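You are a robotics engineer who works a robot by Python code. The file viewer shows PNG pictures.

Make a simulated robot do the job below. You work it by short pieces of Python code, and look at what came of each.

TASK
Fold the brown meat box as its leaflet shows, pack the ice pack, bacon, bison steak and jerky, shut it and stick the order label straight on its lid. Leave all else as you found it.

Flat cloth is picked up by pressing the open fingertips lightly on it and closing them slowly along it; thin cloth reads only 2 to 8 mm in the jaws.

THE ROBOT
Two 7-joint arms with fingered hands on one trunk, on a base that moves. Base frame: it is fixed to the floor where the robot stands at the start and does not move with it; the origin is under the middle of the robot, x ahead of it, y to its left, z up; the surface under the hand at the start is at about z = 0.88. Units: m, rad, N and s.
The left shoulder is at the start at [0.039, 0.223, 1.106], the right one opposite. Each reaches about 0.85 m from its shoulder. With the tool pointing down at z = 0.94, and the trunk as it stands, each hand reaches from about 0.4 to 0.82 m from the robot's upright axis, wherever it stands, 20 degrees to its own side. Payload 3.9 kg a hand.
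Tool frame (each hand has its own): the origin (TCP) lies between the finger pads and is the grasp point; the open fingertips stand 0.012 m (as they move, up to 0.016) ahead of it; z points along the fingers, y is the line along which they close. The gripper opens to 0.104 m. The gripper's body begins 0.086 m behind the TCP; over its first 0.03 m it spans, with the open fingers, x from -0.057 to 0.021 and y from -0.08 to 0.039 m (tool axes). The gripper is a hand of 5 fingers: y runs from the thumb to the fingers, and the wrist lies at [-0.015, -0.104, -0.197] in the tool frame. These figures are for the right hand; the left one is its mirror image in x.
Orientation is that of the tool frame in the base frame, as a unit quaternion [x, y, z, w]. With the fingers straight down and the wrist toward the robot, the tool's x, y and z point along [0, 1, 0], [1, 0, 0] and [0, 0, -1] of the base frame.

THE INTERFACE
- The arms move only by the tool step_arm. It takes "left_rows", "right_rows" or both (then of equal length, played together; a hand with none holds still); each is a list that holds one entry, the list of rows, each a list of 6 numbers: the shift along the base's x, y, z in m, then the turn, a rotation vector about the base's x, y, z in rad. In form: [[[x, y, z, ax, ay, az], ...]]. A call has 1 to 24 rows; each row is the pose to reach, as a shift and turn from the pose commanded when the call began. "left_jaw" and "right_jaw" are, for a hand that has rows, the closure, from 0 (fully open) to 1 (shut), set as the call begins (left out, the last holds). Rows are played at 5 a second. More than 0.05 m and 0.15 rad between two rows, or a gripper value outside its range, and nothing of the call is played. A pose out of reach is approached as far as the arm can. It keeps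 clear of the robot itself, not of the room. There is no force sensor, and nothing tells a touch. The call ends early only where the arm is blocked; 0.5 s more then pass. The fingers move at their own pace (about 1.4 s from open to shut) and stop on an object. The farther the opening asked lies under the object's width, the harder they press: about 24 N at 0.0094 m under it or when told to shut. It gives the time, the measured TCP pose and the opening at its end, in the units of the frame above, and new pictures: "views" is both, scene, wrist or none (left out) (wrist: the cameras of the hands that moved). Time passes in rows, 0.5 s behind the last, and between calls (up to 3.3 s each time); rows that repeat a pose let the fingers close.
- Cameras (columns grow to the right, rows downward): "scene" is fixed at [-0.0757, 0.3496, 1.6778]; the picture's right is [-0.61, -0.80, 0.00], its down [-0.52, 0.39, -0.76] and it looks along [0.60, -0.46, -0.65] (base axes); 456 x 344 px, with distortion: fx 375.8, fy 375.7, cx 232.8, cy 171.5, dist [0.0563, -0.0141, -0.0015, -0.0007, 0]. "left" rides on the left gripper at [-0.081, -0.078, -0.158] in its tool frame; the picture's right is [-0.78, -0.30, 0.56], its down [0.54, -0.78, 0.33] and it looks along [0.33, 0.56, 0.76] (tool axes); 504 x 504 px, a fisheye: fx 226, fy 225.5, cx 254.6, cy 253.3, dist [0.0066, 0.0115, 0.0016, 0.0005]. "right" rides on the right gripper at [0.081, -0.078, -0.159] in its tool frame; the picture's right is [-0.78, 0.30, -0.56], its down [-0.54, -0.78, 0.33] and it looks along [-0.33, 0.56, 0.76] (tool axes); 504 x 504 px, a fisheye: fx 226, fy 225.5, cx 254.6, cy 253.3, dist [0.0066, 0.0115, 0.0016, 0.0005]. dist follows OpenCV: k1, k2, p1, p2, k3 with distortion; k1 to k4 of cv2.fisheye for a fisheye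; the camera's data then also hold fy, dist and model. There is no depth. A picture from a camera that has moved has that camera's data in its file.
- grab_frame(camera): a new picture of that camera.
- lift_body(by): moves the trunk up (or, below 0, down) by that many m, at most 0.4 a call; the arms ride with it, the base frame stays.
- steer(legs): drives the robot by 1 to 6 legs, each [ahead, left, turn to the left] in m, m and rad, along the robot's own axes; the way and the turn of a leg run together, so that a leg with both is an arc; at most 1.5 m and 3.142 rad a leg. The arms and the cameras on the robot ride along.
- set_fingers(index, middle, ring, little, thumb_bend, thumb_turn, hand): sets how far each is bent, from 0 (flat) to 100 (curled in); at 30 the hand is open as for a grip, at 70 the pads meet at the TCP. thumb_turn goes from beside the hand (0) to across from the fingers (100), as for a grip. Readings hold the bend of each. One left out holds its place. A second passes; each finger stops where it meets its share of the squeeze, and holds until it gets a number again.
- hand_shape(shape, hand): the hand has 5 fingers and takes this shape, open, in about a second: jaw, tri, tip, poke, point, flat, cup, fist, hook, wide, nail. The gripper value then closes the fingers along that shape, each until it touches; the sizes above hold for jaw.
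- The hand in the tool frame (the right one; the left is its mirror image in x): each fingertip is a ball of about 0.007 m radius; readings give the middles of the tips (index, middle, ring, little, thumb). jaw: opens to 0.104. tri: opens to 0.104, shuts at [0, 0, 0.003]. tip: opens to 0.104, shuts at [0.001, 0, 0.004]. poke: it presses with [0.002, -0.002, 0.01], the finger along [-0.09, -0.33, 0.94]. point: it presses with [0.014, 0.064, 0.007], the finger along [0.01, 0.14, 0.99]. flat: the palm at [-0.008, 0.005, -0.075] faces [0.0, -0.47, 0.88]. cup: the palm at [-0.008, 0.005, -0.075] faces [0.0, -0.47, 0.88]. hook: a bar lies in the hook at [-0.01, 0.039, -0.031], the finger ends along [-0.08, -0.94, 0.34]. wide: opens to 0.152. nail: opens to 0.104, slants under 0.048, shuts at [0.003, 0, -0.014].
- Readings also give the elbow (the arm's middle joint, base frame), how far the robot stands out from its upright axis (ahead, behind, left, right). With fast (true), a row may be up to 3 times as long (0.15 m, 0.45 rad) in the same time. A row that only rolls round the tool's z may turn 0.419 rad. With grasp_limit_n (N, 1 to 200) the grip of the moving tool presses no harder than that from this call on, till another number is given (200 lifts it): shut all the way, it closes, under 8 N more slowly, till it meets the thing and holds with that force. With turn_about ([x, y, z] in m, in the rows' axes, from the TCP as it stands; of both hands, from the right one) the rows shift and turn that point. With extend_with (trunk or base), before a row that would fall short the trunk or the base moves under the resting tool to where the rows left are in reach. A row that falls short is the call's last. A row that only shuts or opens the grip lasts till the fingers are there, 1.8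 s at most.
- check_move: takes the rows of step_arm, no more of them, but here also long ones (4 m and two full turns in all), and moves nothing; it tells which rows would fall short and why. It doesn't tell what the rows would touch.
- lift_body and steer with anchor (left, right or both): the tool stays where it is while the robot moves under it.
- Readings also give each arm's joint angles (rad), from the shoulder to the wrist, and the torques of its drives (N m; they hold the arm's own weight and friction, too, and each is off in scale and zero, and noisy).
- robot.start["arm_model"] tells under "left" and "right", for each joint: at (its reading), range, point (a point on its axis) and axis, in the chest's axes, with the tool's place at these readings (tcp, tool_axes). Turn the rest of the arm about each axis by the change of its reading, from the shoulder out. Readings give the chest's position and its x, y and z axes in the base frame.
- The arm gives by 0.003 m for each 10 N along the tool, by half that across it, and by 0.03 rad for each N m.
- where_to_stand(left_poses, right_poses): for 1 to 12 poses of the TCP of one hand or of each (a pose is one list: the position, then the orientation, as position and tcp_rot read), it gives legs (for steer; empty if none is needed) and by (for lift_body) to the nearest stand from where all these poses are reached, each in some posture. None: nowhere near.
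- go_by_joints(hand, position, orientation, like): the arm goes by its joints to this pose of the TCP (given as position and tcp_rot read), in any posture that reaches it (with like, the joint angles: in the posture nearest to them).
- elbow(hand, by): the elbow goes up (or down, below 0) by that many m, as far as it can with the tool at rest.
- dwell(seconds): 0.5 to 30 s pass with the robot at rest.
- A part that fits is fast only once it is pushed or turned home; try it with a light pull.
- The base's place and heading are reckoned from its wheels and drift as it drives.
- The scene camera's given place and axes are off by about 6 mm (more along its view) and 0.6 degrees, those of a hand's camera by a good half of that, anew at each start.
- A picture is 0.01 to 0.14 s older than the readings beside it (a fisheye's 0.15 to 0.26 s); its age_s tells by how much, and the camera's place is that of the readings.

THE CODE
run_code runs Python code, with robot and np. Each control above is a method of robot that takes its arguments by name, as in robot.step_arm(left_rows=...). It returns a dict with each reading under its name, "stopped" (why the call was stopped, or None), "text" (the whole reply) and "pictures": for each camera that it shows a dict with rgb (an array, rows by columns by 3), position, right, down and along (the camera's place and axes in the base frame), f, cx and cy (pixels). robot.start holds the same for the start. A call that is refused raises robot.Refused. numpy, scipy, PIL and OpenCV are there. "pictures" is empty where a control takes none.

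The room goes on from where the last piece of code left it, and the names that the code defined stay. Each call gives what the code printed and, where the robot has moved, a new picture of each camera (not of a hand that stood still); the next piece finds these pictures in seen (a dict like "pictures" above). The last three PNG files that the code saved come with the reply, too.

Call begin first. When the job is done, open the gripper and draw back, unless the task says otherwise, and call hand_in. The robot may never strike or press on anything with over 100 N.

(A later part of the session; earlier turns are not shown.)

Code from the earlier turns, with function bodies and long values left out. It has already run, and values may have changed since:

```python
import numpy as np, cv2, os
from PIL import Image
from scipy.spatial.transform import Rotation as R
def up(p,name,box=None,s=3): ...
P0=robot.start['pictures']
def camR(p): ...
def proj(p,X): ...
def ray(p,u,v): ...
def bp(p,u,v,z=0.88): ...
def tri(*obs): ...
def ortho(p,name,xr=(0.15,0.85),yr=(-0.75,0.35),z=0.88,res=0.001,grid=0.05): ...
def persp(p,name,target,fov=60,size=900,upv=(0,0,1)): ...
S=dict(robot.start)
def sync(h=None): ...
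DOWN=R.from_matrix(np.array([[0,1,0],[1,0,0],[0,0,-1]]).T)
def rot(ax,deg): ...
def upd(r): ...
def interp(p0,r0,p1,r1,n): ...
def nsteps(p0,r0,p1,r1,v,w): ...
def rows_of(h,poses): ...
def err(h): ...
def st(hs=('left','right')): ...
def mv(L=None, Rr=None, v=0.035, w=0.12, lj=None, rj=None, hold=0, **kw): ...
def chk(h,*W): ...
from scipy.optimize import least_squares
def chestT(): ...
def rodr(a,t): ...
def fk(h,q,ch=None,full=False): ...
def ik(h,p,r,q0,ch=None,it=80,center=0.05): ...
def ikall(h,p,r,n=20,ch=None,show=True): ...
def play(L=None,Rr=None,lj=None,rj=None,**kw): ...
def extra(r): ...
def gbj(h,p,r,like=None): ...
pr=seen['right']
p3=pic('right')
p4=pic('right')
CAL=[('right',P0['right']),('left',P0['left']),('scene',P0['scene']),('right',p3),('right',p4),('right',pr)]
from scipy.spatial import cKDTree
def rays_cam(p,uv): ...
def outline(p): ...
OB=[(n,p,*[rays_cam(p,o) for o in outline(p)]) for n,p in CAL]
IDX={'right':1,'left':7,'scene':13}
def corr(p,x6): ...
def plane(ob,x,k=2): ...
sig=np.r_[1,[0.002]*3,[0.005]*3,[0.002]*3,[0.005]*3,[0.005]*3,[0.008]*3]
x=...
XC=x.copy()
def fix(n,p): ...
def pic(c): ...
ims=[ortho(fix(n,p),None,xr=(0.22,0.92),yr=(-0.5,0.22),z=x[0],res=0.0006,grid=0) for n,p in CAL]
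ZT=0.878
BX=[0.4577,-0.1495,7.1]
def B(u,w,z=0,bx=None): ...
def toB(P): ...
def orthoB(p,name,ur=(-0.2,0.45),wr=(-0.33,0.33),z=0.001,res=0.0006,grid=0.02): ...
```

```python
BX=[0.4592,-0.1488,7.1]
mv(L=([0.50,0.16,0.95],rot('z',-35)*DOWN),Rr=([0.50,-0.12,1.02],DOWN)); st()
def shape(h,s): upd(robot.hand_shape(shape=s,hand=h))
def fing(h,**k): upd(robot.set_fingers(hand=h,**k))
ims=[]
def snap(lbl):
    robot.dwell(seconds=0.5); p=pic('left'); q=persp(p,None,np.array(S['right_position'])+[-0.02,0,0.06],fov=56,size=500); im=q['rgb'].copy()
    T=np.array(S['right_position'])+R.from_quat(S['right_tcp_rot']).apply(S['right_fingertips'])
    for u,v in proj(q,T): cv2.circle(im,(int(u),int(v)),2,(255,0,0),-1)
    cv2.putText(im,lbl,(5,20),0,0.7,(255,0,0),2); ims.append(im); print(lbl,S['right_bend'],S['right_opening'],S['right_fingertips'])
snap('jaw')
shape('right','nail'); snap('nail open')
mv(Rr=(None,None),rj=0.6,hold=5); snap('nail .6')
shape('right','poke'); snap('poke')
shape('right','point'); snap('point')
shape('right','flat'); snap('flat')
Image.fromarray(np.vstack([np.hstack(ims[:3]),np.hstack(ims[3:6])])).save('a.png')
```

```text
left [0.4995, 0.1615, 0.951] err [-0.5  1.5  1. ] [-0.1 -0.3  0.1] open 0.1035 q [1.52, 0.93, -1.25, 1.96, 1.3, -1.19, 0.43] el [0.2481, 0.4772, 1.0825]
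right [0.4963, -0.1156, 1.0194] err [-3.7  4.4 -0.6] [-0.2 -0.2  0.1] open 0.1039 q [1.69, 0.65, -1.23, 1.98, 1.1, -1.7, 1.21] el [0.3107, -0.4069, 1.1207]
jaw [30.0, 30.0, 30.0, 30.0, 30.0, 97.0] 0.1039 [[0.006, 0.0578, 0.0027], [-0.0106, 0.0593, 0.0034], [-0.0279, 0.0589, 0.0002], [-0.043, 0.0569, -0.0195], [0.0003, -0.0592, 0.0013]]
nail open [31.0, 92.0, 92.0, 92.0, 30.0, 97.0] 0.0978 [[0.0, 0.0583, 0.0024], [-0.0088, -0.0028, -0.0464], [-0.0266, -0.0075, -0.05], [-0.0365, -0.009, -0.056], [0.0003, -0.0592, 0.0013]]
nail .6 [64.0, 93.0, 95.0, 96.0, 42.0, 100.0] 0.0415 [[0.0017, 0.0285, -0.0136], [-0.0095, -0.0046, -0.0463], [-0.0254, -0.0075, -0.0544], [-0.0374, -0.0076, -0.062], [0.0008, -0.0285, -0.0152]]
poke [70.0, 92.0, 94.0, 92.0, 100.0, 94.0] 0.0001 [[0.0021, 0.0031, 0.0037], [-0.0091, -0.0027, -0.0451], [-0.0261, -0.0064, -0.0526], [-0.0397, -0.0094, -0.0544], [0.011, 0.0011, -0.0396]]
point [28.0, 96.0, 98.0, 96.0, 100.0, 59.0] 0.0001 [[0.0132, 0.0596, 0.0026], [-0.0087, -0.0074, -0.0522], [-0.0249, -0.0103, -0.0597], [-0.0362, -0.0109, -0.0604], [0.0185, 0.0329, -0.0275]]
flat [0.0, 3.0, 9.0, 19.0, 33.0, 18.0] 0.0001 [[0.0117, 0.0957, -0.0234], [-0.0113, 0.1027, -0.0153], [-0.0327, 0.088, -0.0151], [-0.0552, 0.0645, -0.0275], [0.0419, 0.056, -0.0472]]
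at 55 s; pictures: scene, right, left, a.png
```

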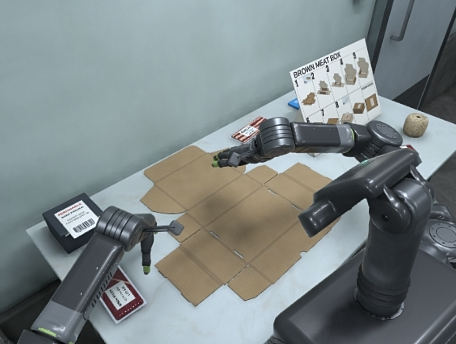

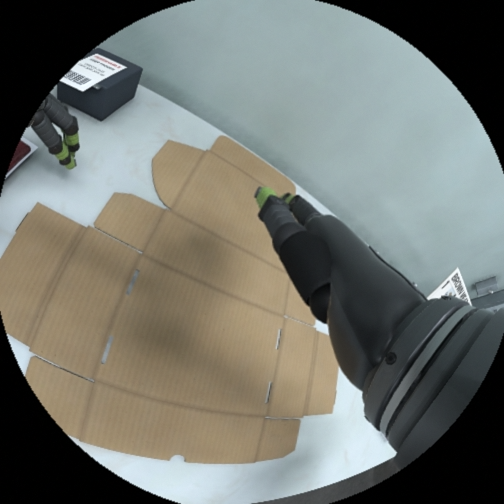

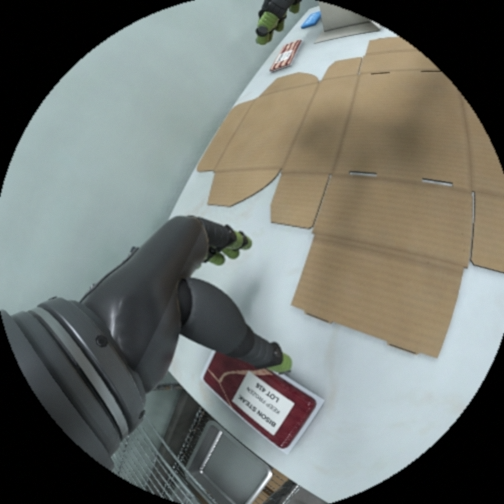

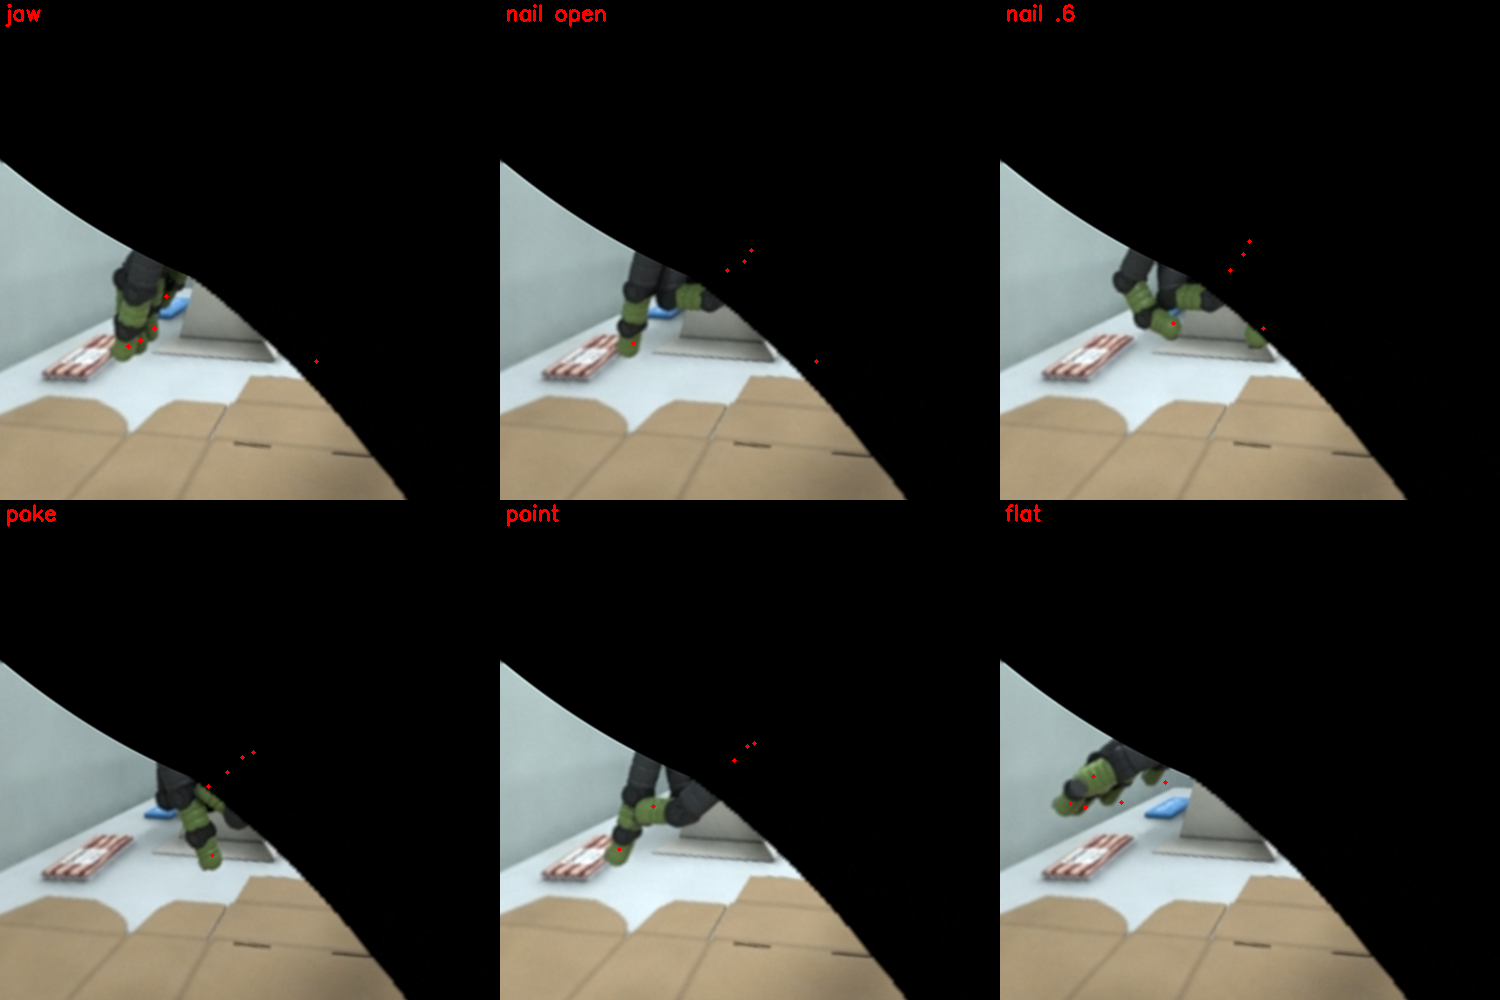

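```python
mv(L=([0.52,0.10,1.0],rot('z',-35)*rot('y',-15)*DOWN),Rr=([0.52,-0.13,0.94],DOWN)); st()
ims=[]
shape('right','jaw'); snap('jaw')
mv(Rr=(None,None),rj=1,hold=7); snap('jaw shut')
shape('right','nail'); mv(Rr=(None,None),rj=0.6,hold=5); snap('nail .6')
mv(Rr=(None,None),rj=0.9,hold=5); snap('nail .9')
shape('right','poke'); snap('poke')
shape('right','hook'); snap('hook')
Image.fromarray(np.vstack([np.hstack(ims[:3]),np.hstack(ims[3:6])])).save('a.png')
```

```text
left [0.5181, 0.1012, 1.0017] err [-1.9  1.2  1.7] [-0.  -0.  -0.2] open 0.1035 q [1.54, 0.86, -1.21, 2.02, 1.13, -1.07, 0.6] el [0.2665, 0.4602, 1.0837]
right [0.5192, -0.1268, 0.9412] err [-0.8  3.2  1.2] [-0.2 -0.2  0.1] open 0.0959 q [1.57, 0.7, -1.33, 1.96, 0.95, -1.54, 1.21] el [0.3025, -0.4183, 1.0835]
jaw [29.0, 28.0, 27.0, 27.0, 33.0, 89.0] 0.0999 [[0.0058, 0.0598, 0.0028], [-0.011, 0.0616, 0.0027], [-0.0283, 0.0637, -0.0021], [-0.0436, 0.0589, -0.0209], [0.0105, -0.0512, 0.0041]]
jaw shut [70.0, 72.0, 71.0, 71.0, 74.0, 100.0] 0.0 [[0.008, 0.0033, 0.004], [-0.0117, 0.0006, 0.003], [-0.0272, 0.0039, 0.0009], [-0.042, 0.0059, -0.0133], [-0.0011, -0.0003, -0.0008]]
nail .6 [64.0, 93.0, 95.0, 96.0, 42.0, 100.0] 0.0408 [[0.0025, 0.0281, -0.0129], [-0.0087, -0.0035, -0.0475], [-0.025, -0.0067, -0.0549], [-0.0371, -0.0081, -0.0619], [0.0021, -0.0292, -0.0154]]
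nail .9 [74.0, 93.0, 95.0, 96.0, 50.0, 100.0] 0.0105 [[0.0031, 0.0136, -0.0143], [-0.0087, -0.0035, -0.0475], [-0.025, -0.0067, -0.0549], [-0.0354, -0.0076, -0.061], [0.0022, -0.013, -0.0141]]
poke [68.0, 90.0, 93.0, 93.0, 100.0, 94.0] 0.0 [[0.0024, 0.0054, 0.0051], [-0.0092, -0.0025, -0.0435], [-0.0251, -0.0073, -0.0508], [-0.0379, -0.0084, -0.0554], [0.0106, 0.0022, -0.0393]]
hook [56.0, 51.0, 54.0, 63.0, 76.0, 16.0] 0.0401 [[0.008, 0.0363, -0.0137], [-0.0098, 0.0381, -0.0095], [-0.0282, 0.0345, -0.0146], [-0.048, 0.0245, -0.0291], [0.0495, 0.0484, -0.0431]]
at 74 s; pictures: scene, right, left, a.png
```

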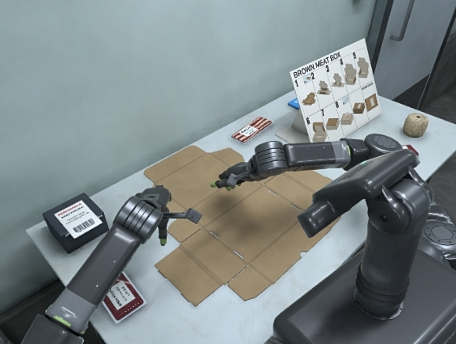

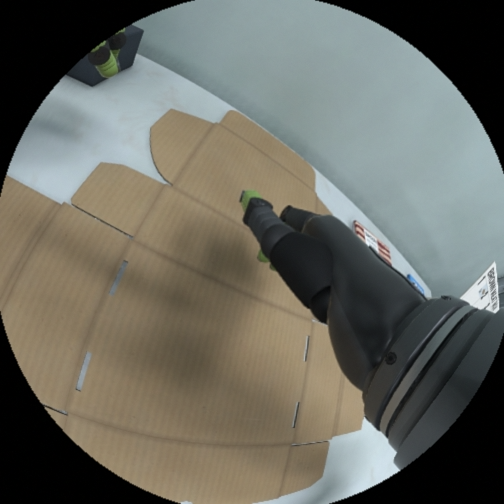

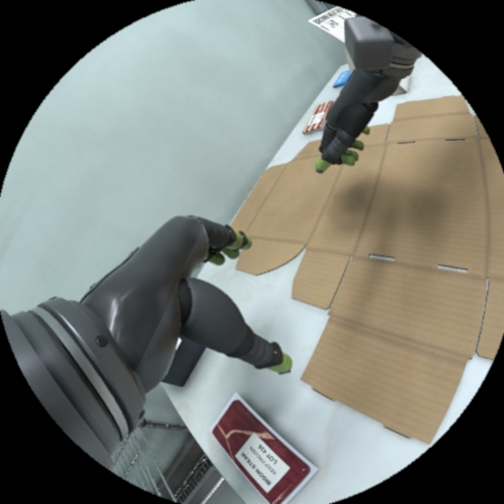

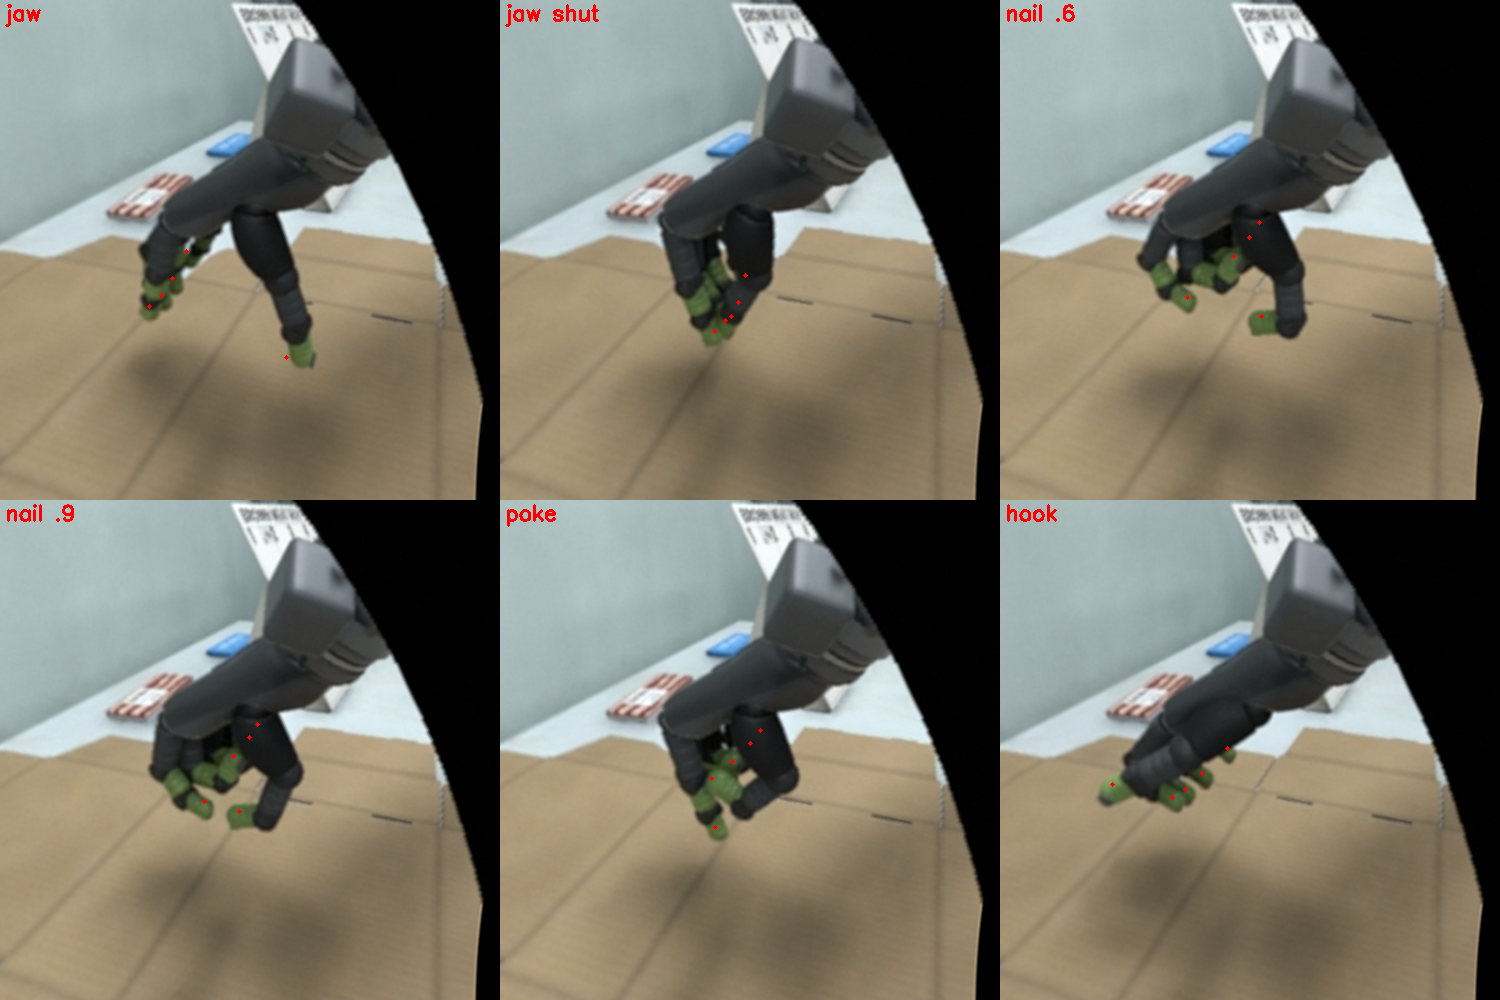

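```python
shape('right','jaw')
mv(L=([0.48,0.17,1.05],DOWN),Rr=([0.45,-0.18,1.05],DOWN))
def drive_to(x,y,th_deg):
    x0,y0,t0=S['robot x, y, heading']; d=R.from_euler('z',-t0).apply([x-x0,y-y0,0]); dt=np.radians(th_deg)-t0
    # arc compensation
    k=1 if abs(dt)<1e-6 else (dt/2)/np.sin(dt/2)
    d=R.from_euler('z',-dt/2).apply(d)*k
    r=upd(robot.steer(legs=[[float(d[0]),float(d[1]),float(dt)]])); sync(); print(r['stopped'],extra(r),S['robot x, y, heading'])
t=B(-0.57,0); drive_to(t[0],t[1],7.1); st()
print(seen['scene']['position'] if 'scene' in seen else None, pic('scene')['position'])
```

```text
None [] [-0.106, -0.2117, 0.125]
left [0.3462, 0.0125, 1.0507] err [0. 0. 0.] [0. 0. 0.] open 0.1035 q [1.76, 0.82, -1.2, 2.04, 1.22, -1.69, 1.12] el [0.109, 0.2667, 1.1407]
right [0.3607, -0.3366, 1.0498] err [0. 0. 0.] [0. 0. 0.] open 0.1012 q [1.76, 0.87, -1.17, 2.15, 1.25, -1.73, 1.18] el [0.2101, -0.6399, 1.1372]
[-0.0757  0.3496  1.6778] [-0.08928194  0.35608182  1.6898016 ]
at 79 s; pictures: scene, right, left
```

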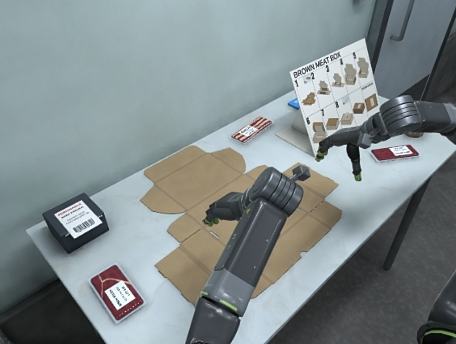

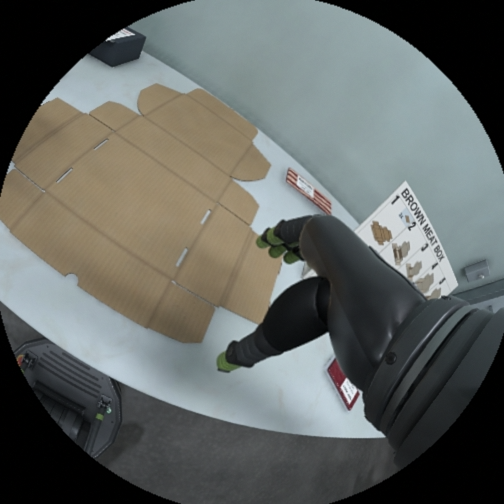

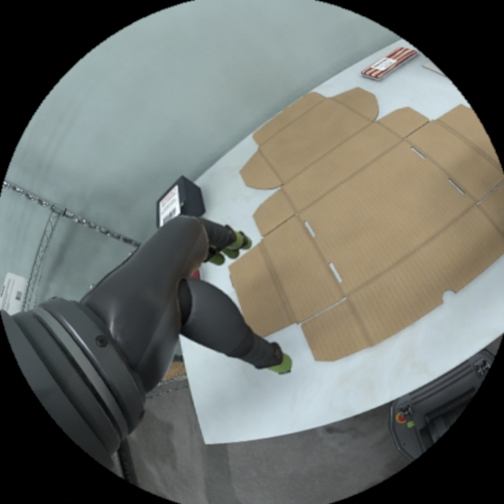

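```python
a_=0.0875; b_=0.1275; e_=0.125; H_=0.0825
def mk():
    P={}
    P['floor']=(None,None,None,[(-a_,-b_),(a_,-b_),(a_,b_),(-a_,b_)])
    P['F']=('floor',(-a_,0),(0,1),[(-a_,-e_),(-0.170,-e_),(-0.170,-0.011),(-0.16,0),(-0.170,0.011),(-0.170,e_),(-a_,e_)])
    P['K']=('floor',(a_,0),(0,-1),[(a_,-e_),(0.171,-e_),(0.171,e_),(a_,e_)])
    P['D']=('K',(0.171,0),(0,-1),[(0.171,-0.117),(0.340,-0.117),(0.340,0.117),(0.171,0.117)])
    P['T']=('D',(0.340,0),(0,-1),[(0.340,-0.112),(0.398,-0.112),(0.411,-0.106),(0.416,-0.094),(0.416,0.094),(0.411,0.106),(0.398,0.112),(0.340,0.112)])
    for s,n in ((1,'l'),(-1,'r')):
        P['F'+n]=('F',(0,s*e_),(s,0),[(-0.090,s*e_),(-0.090,s*0.201),(-0.095,s*0.207),(-0.152,s*0.207),(-0.164,s*0.183),(-0.167,s*e_)])
        P['K'+n]=('K',(0,s*e_),(s,0),[(0.090,s*e_),(0.090,s*0.201),(0.095,s*0.207),(0.153,s*0.207),(0.165,s*0.183),(0.168,s*e_)])
        P['S'+n]=('floor',(0,s*b_),(s,0),[(-a_,s*b_),(-a_,s*0.212),(a_,s*0.212),(a_,s*b_)])
        P['M'+n]=('S'+n,(0,s*0.212),(s,0),[(-0.084,s*0.212),(-0.084,s*0.219),(0.084,s*0.219),(0.084,s*0.212)])
        P['I'+n]=('M'+n,(0,s*0.219),(s,0),[(-0.084,s*0.219),(-0.081,s*0.299),(-0.061,s*0.299),(-0.061,s*0.3025),(-0.031,s*0.3025),(-0.031,s*0.299),(0.031,s*0.299),(0.031,s*0.3025),(0.061,s*0.3025),(0.061,s*0.299),(0.081,s*0.299),(0.084,s*0.219)])
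        P['D'+n]=('D',(0,s*0.117),(s,0),[(0.174,s*0.117),(0.178,s*0.136),(0.190,s*0.152),(0.215,s*0.172),(0.245,s*0.19),(0.309,s*0.19),(0.333,s*0.117)])
    return P
PAN=mk(); ANG={k:0. for k in PAN}
def xf(name,ang):
    par,o,ax,_=PAN[name]
    if par is None: return np.eye(3),np.zeros(3)
    Rp,tp=xf(par,ang); Ri=rodr(np.array([ax[0],ax[1],0.]),np.radians(ang.get(name,0))); o=np.array([o[0],o[1],0.])
    return Rp@Ri,tp+Rp@(o-Ri@o)
def pb(name,uw,ang=None,n=0.0):
    ang=ANG if ang is None else {**ANG,**ang}
    Rm,t=xf(name,ang); uw=np.atleast_2d(np.array(uw,float)); return np.squeeze(np.c_[uw,np.full(len(uw),n)]@Rm.T+t)
def Bv(v,bx=None): v=np.asarray(v,float); return B(v[...,0],v[...,1],v[...,2],bx)
def edges(name,ang=None,step=0.004):
    Q=np.array(PAN[name][3]); out=[]
    for a,b in zip(Q,np.roll(Q,-1,0)):
        n=max(1,int(np.linalg.norm(b-a)/step)); out+= [a+(b-a)*t for t in np.arange(n)/n]
    return pb(name,out,ang)
def over(p,s=2,ang=None,names=None,box=None,col=(255,0,0),step=0.008):
    im=cv2.resize(np.ascontiguousarray(p['rgb']),None,fx=s,fy=s,interpolation=cv2.INTER_CUBIC)
    for k in (PAN if names is None else names):
        uv=(proj(p,Bv(edges(k,ang,step)+[0,0,0.0005]))+0.5)*s-0.5
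        for u,v in uv:
            if u>0: cv2.circle(im,(int(round(u)),int(round(v))),1,col,-1)
    if box: im=im[int(box[1]*s):int(box[3]*s),int(box[0]*s):int(box[2]*s)]
    return im
def save(name,*ims):
    h=max(i.shape[0] for i in ims)
    Image.fromarray(np.hstack([np.pad(i,((0,h-i.shape[0]),(0,0),(0,0))) for i in ims])).save(name)
pl=pic('left'); pr=pic('right')
def fitflat(ps,names=None,thr=(0.02,0.01,0.005,0.003)):
    global BX
    pts=[]
    for p in ps:
        r=rays_cam(p,outline(p)[0])@camR(p); t=(ZT+0.001-p['position'][2])/r[:,2]; pts.append((p['position']+r*t[:,None])[t<0.55])
    pts=np.vstack(pts); M=np.vstack([edges(k,None,0.0005) for k in (names or PAN)])[:,:2]; T=cKDTree(M)
    def f(x):
        a=np.radians(x[2]); d=pts[:,:2]-x[:2]; return T.query(np.c_[d[:,0]*np.cos(a)+d[:,1]*np.sin(a),-d[:,0]*np.sin(a)+d[:,1]*np.cos(a)])[0]
    x=np.array(BX)
    for t in thr: x=least_squares(f,x,loss='cauchy',f_scale=t/2,x_scale=[0.001,0.001,0.3],diff_step=1e-3).x
    print('fit',x.round(4),'median',np.median(f(x)).round(4)); return list(x)
fitflat([pl]); fitflat([pr]); BX=fitflat([pl,pr])
save('a.png',over(pl,1.5),over(pr,1.5))
```

```text
fit [ 0.4613 -0.1496  7.1473] median 0.0007
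fit [ 0.4605 -0.1479  7.2086] median 0.0004
fit [ 0.4609 -0.1487  7.1398] median 0.0008
at 79 s; pictures: a.png
```

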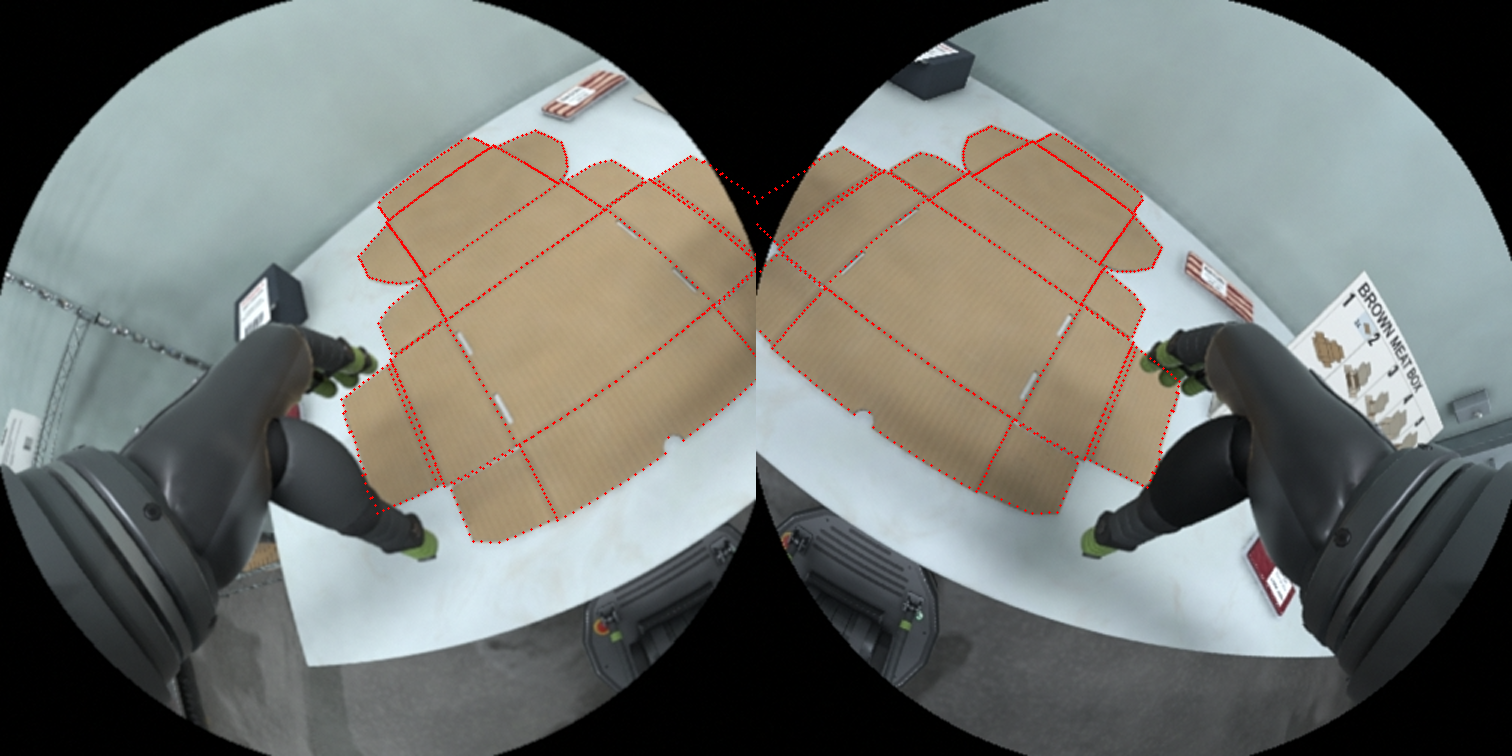

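```python
def O(yaw=0,pitch=0,roll=0):
    # box-frame: yaw about up, pitch>0 lifts tool z toward the fingers' side (forward), roll about the hand's forward axis
    return rot('z',BX[2]+yaw)*rot('y',-pitch)*rot('x',roll)*DOWN
def tips(h): return np.array(S[h+'_position'])+R.from_quat(S[h+'_tcp_rot']).apply(S[h+'_fingertips'])
def at(Pb,r,off=(0,0,0)): return (Bv(Pb)-r.apply(off),r)
def jac(h):
    P,Q,pts,axs=fk(h,S[h+'_joint angles'],full=True); return np.vstack([np.cross(axs,P-pts).T,axs.T])
def info(h,t0=None):
    s='%s tcp %s err %s'%(h[0],(toB(S[h+'_position'])*1000).round(1),err(h)[0])
    s+=' tips '+str((toB(tips(h))[[0,1,4]]*1000).round(1).tolist())
    if t0 is not None:
        dt=np.array(S[h+'_joint torques'])-t0; s+=' dT '+str(dt.round(1))
    print(s)
rl=O(-70)
mv(L=at([0.04,0.075,0.06],rl),lj=0.5,Rr=at([-0.15,-0.08,0.06],O(0)),hold=3); st()
mv(L=at([0.04,0.075,0.022],rl),v=0.015); t0=np.array(S['left_joint torques']); info('left',t0)
for z in (0.018,0.015,0.012,0.010,0.008):
    mv(L=at([0.04,0.075,z],rl)); info('left',t0); print(S['left_fingertips'])
```

```text
left [0.4908, -0.066, 0.9381] err [-0.5  3.3  0.1] [0.1 0.1 0. ] open 0.0523 q [1.51, 0.42, -1.17, 1.14, 1.64, -1.26, -0.57] el [0.1912, 0.1684, 1.0688]
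right [0.3209, -0.2453, 0.9378] err [-1.1  1.4 -0.2] [-0.2 -0.2 -0.1] open 0.1012 q [1.58, 0.62, -1.37, 2.27, 0.95, -1.74, 1.53] el [0.2542, -0.5722, 1.0898]
l tcp [41.6 75.1 22.7] err [1.5 0.3 0.7] tips [[47.4, 42.7, 18.9], [63.4, 47.9, 19.3], [30.2, 106.5, 19.2]] dT [0. 0. 0. 0. 0. 0. 0.]
l tcp [42.6 75.4 18.1] err [2.5 0.7 0.1] tips [[48.5, 43.0, 14.3], [64.5, 48.2, 14.7], [31.2, 106.8, 14.6]] dT [ 0.8 -0.6 -0.4 -0.1 -0.   0.1  0. ]
[[-0.0056, 0.0325, 0.0037], [0.0112, 0.0331, 0.0033], [0.0266, 0.0349, -0.0002], [0.0417, 0.0343, -0.0121], [0.0001, -0.0334, 0.0036]]
l tcp [42.  75.1 17.3] err [1.9 0.3 2.3] tips [[47.9, 42.6, 13.5], [63.9, 47.9, 13.9], [30.5, 106.5, 13.8]] dT [-2.4 -0.  -1.5 -0.2 -0.3 -0.2 -0.2]
[[-0.0056, 0.0325, 0.0037], [0.0112, 0.0331, 0.0033], [0.0266, 0.0349, -0.0002], [0.0417, 0.0343, -0.0121], [0.0001, -0.0334, 0.0036]]
l tcp [41.8 74.8 17.1] err [1.8 0.  5.1] tips [[47.8, 42.3, 13.6], [63.7, 47.6, 14.1], [30.4, 106.2, 13.3]] dT [-4.1 -1.3 -3.4 -1.1 -0.4 -0.7 -0.2]
[[-0.0056, 0.0325, 0.0037], [0.0112, 0.0331, 0.0033], [0.0266, 0.0349, -0.0002], [0.0417, 0.0343, -0.0121], [0.0001, -0.0334, 0.0036]]
l tcp [40.8 75.6 16.3] err [0.7 0.7 6.3] tips [[46.8, 43.2, 12.5], [62.7, 48.4, 13.0], [29.4, 107.0, 12.7]] dT [-6.6 -0.6 -5.  -1.2 -0.6 -0.9 -0.1]
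[[-0.0056, 0.0325, 0.0037], [0.0112, 0.0331, 0.0033], [0.0266, 0.0349, -0.0002], [0.0417, 0.0343, -0.0121], [0.0001, -0.0334, 0.0036]]
l tcp [40.9 75.6 16.2] err [0.8 0.7 8.2] tips [[46.9, 43.2, 12.4], [62.8, 48.4, 12.9], [29.5, 107.0, 12.6]] dT [-8.7 -0.5 -5.  -1.9 -0.7 -0.9 -0.2]
[[-0.0056, 0.0325, 0.0037], [0.0112, 0.0331, 0.0033], [0.0266, 0.0349, -0.0002], [0.0417, 0.0343, -0.0121], [0.0001, -0.0334, 0.0036]]
at 86 s; pictures: scene, right, left
```

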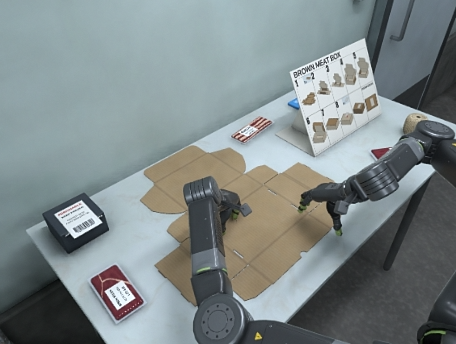

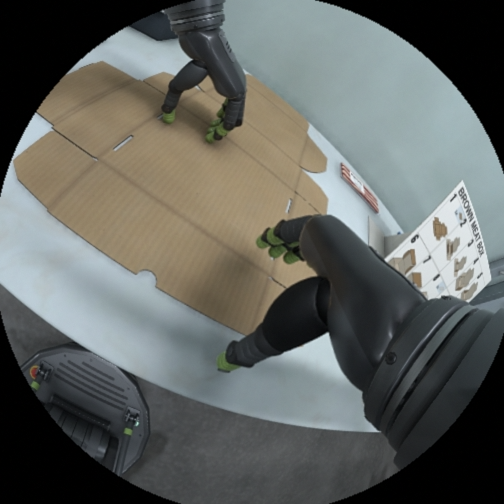

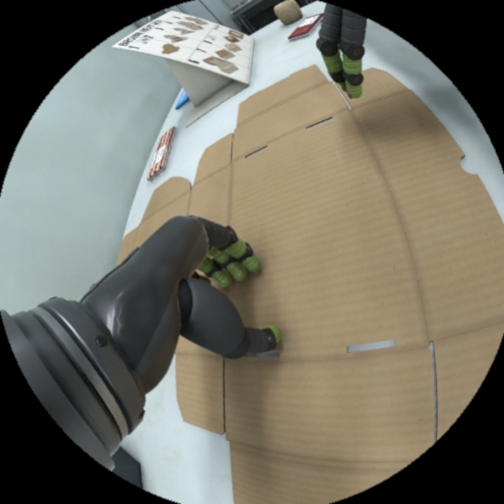

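```python
mv(L=at([0.04,0.075,0.012],rl))
shape('right','nail'); mv(Rr=(None,None),rj=0.6,hold=5)
print(S['right_fingertips'],S['right_bend'])
TH=np.array(S['right_fingertips'][4]); rr=O(0,10)
mv(Rr=at([-0.190,-0.07,0.025],rr,TH),v=0.015); t0=np.array(S['right_joint torques']); info('right',t0)
for z in (0.020,0.016,0.013,0.011,0.009,0.007):
    mv(Rr=at([-0.190,-0.07,z],rr,TH)); info('right',t0)
    if err('right')[0][2]>2.5: break
st()
pl=pic('left'); pr=pic('right')
save('a.png',persp(pl,None,Bv([-0.18,-0.07,0.01]),fov=30,size=600)['rgb'],persp(pr,None,Bv([-0.18,-0.07,0.01]),fov=40,size=600)['rgb'])
```

```text
[[0.0017, 0.0281, -0.0139], [-0.0093, -0.0043, -0.0475], [-0.0251, -0.0066, -0.0549], [-0.0366, -0.0086, -0.062], [0.0012, -0.0288, -0.0151]] [63.0, 93.0, 95.0, 96.0, 41.0, 100.0]
r tcp [-159.   -69.9   15.7] err [-0.2  1.3  0.6] tips [[-133.8, -68.2, 34.3], [-171.6, -79.0, 61.7], [-190.0, -68.6, 25.5]] dT [0. 0. 0. 0. 0. 0. 0.]
r tcp [-160.8  -70.9   10.7] err [-1.8  0.1  0.6] tips [[-135.5, -69.2, 29.3], [-173.3, -80.0, 56.7], [-191.8, -69.6, 20.5]] dT [-0.2  0.  -0.4  0.2 -0.1 -0.   0. ]
r tcp [-160.   -68.1    6.4] err [-1.4  2.9  0.3] tips [[-134.8, -66.5, 25.0], [-172.6, -77.3, 52.4], [-191.0, -66.8, 16.2]] dT [-0.3  0.2 -0.3  0.3 -0.1 -0.1  0. ]
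r tcp [-159.2  -70.3    2.7] err [-0.3  0.9 -0.4] tips [[-133.9, -68.6, 21.3], [-171.7, -79.4, 48.7], [-190.2, -68.9, 12.5]] dT [-0.4  0.5 -0.4  0.3 -0.2 -0.1  0.1]
r tcp [-159.8  -70.3    0.3] err [-0.9  0.8 -0.8] tips [[-134.5, -68.6, 18.9], [-172.3, -79.4, 46.3], [-190.8, -69.0, 10.1]] dT [-0.   0.1 -0.3  0.5 -0.1 -0.1  0. ]
r tcp [-1.604e+02 -7.160e+01 -1.000e-01] err [-1.4 -0.6  0.8] tips [[-135.2, -69.9, 18.5], [-173.0, -80.8, 45.9], [-191.4, -70.3, 9.7]] dT [-0.6  0.7 -0.7  0.2  0.2 -0.1  0. ]
r tcp [-160.7  -71.1   -0.5] err [-1.7 -0.1  2.4] tips [[-135.4, -69.4, 18.1], [-173.2, -80.3, 45.5], [-191.7, -69.8, 9.4]] dT [-1.7  0.1 -1.9 -0.4  0.7  0.  -0. ]
left [0.4919, -0.0683, 0.8928] err [0.6 1.  2.8] [-0.2 -0.3  0. ] open 0.0526 q [1.45, 0.43, -1.2, 1.14, 1.62, -1.19, -0.61] el [0.1857, 0.166, 1.0489]
right [0.3103, -0.2392, 0.8775] err [-1.7 -0.1  2.4] [-0.  -0.  -0.1] open 0.042 q [1.46, 0.59, -1.58, 2.37, 0.55, -1.74, 1.68] el [0.2523, -0.5658, 1.0458]
at 95 s; pictures: scene, right, a.png
```

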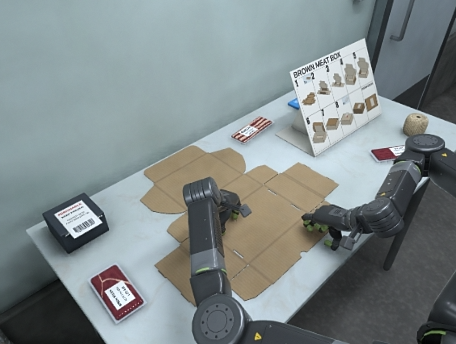

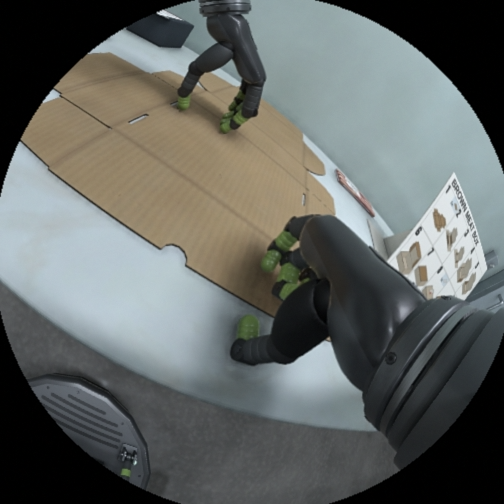

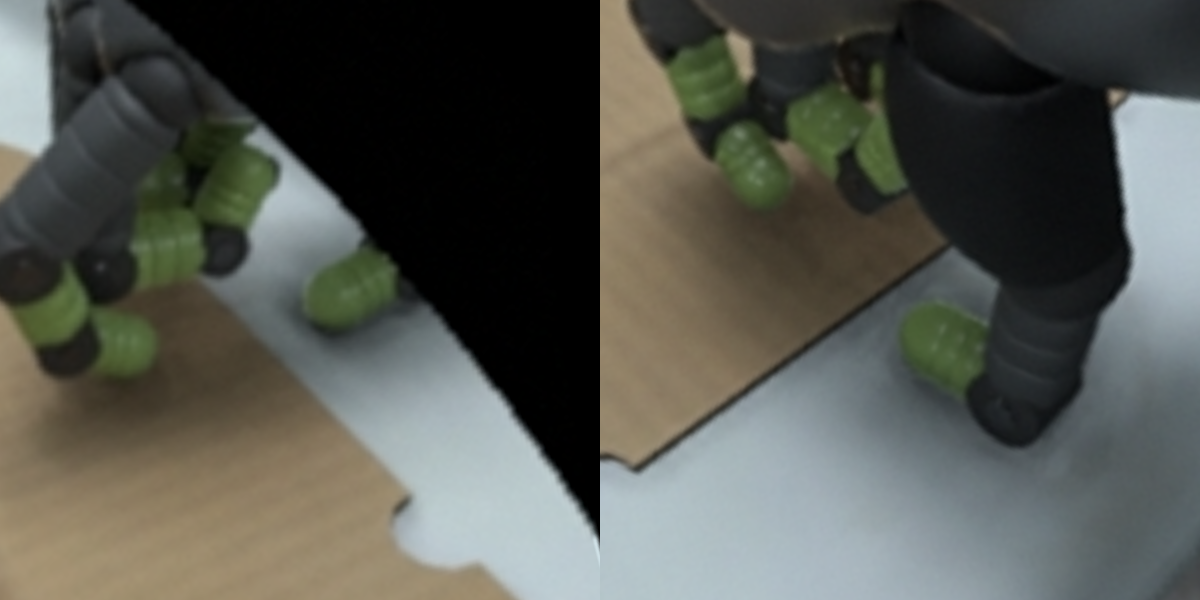

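```python
def look(target,fl=30,fr=40,name='a.png',size=600):
    global pl,pr
    pl=pic('left'); pr=pic('right')
    save(name,persp(pl,None,Bv(target),fov=fl,size=size)['rgb'],persp(pr,None,Bv(target),fov=fr,size=size)['rgb'])
mv(Rr=at([-0.178,-0.07,0.008],rr,TH),v=0.003); info('right',t0)
mv(Rr=at([-0.166,-0.07,0.008],rr,TH),v=0.003); info('right',t0); info('left')
look([-0.17,-0.07,0.01])
```

```text
r tcp [-146.9  -69.5    0.2] err [-0.1  1.7  2.1] tips [[-121.6, -67.8, 18.7], [-159.3, -78.7, 46.3], [-177.8, -68.2, 10.2]] dT [-0.9  0.5 -1.5 -0.5  0.1  0.  -0. ]
r tcp [-136.8  -70.4    1.4] err [-1.9  0.5  3.3] tips [[-111.5, -68.7, 19.9], [-149.2, -79.7, 47.5], [-169.0, -68.8, 10.9]] dT [-0.6  1.2 -1.  -1.3 -0.6  0.   0.1]
l tcp [41.8 76.1 16.2] err [1.6 1.3 4.2] tips [[47.5, 43.6, 11.8], [62.6, 48.4, 12.4], [29.4, 108.2, 13.6]]
at 98 s; pictures: scene, right, a.png
```

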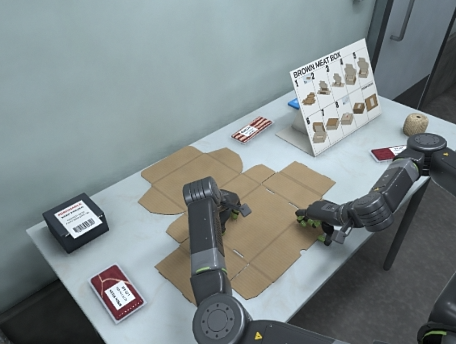

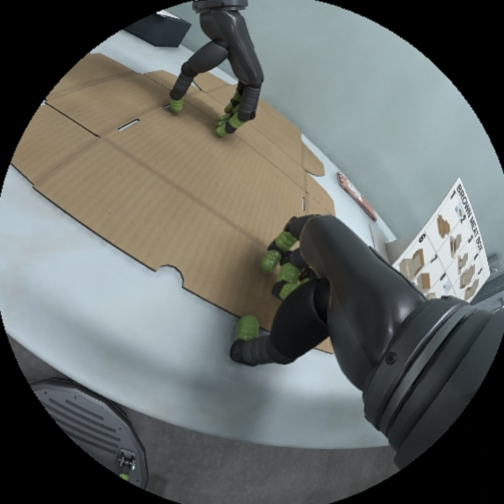

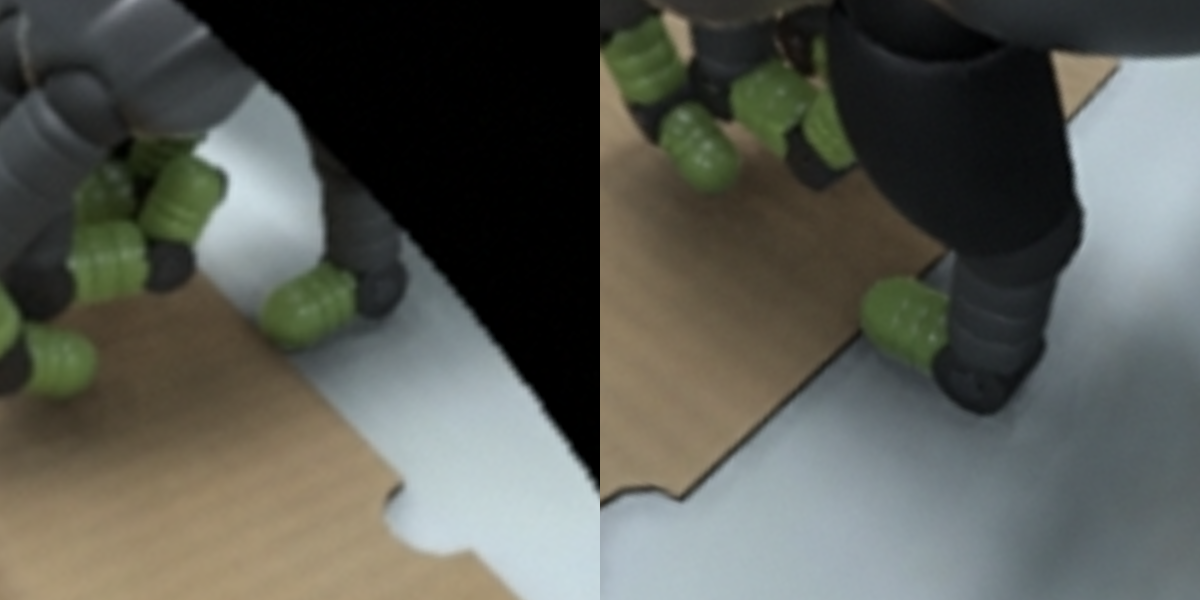

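```python
mv(Rr=at([-0.163,-0.07,0.022],rr,TH),v=0.003); info('right',t0)
look([-0.165,-0.07,0.01],fl=20,fr=30)
fitflat([pr]); fitflat([pl])
```

```text
r tcp [-132.5  -69.7   12.8] err [-0.7  1.5  0.7] tips [[-107.2, -68.0, 31.3], [-144.9, -78.8, 58.9], [-161.9, -66.9, 23.2]] dT [ 0.4  0.7  0.1  0.4 -0.1 -0.   0. ]
fit [ 0.4691 -0.1421  9.436 ] median 0.0006
fit [ 0.4686 -0.1478  9.6702] median 0.0005
at 99 s; pictures: scene, right, a.png
```

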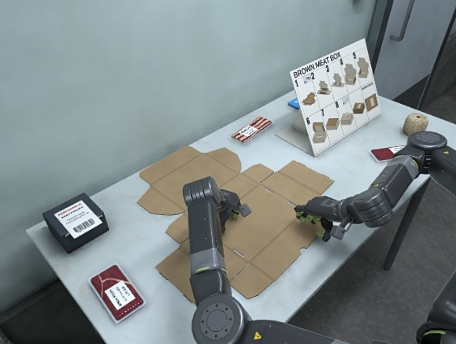

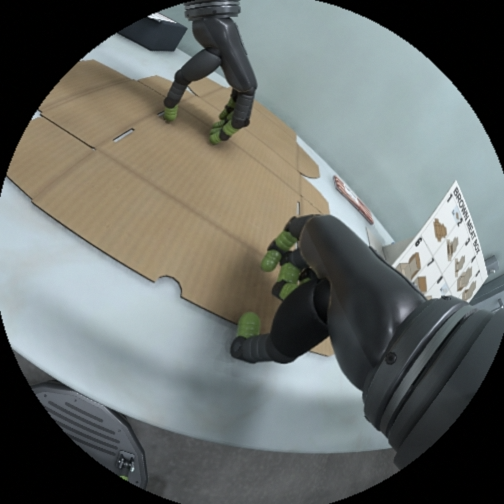

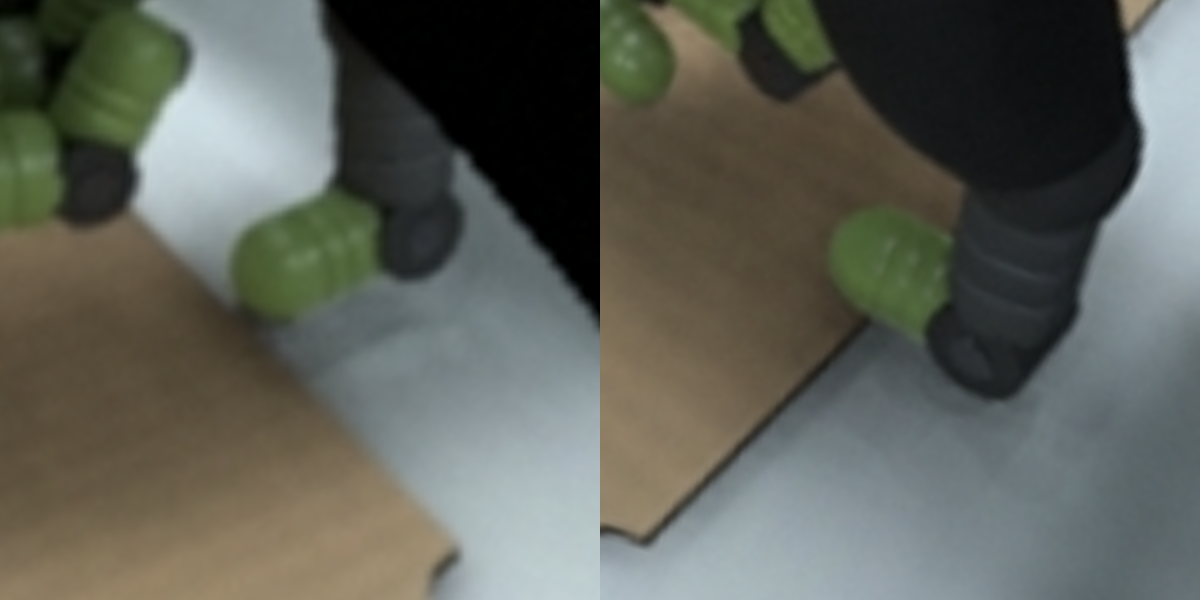

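```python
BX=fitflat([pl,pr]); save('a.png',over(pl,2),over(pr,2)); info('left')
```

```text
fit [ 0.469  -0.1477  9.6587] median 0.0008
l tcp [37.2 74.2 16.3] err [1.9 0.9 4.3] tips [[41.4, 41.4, 12.1], [56.7, 45.5, 12.7], [26.2, 106.8, 13.6]]
at 99 s; pictures: none, as the robot has not moved
```

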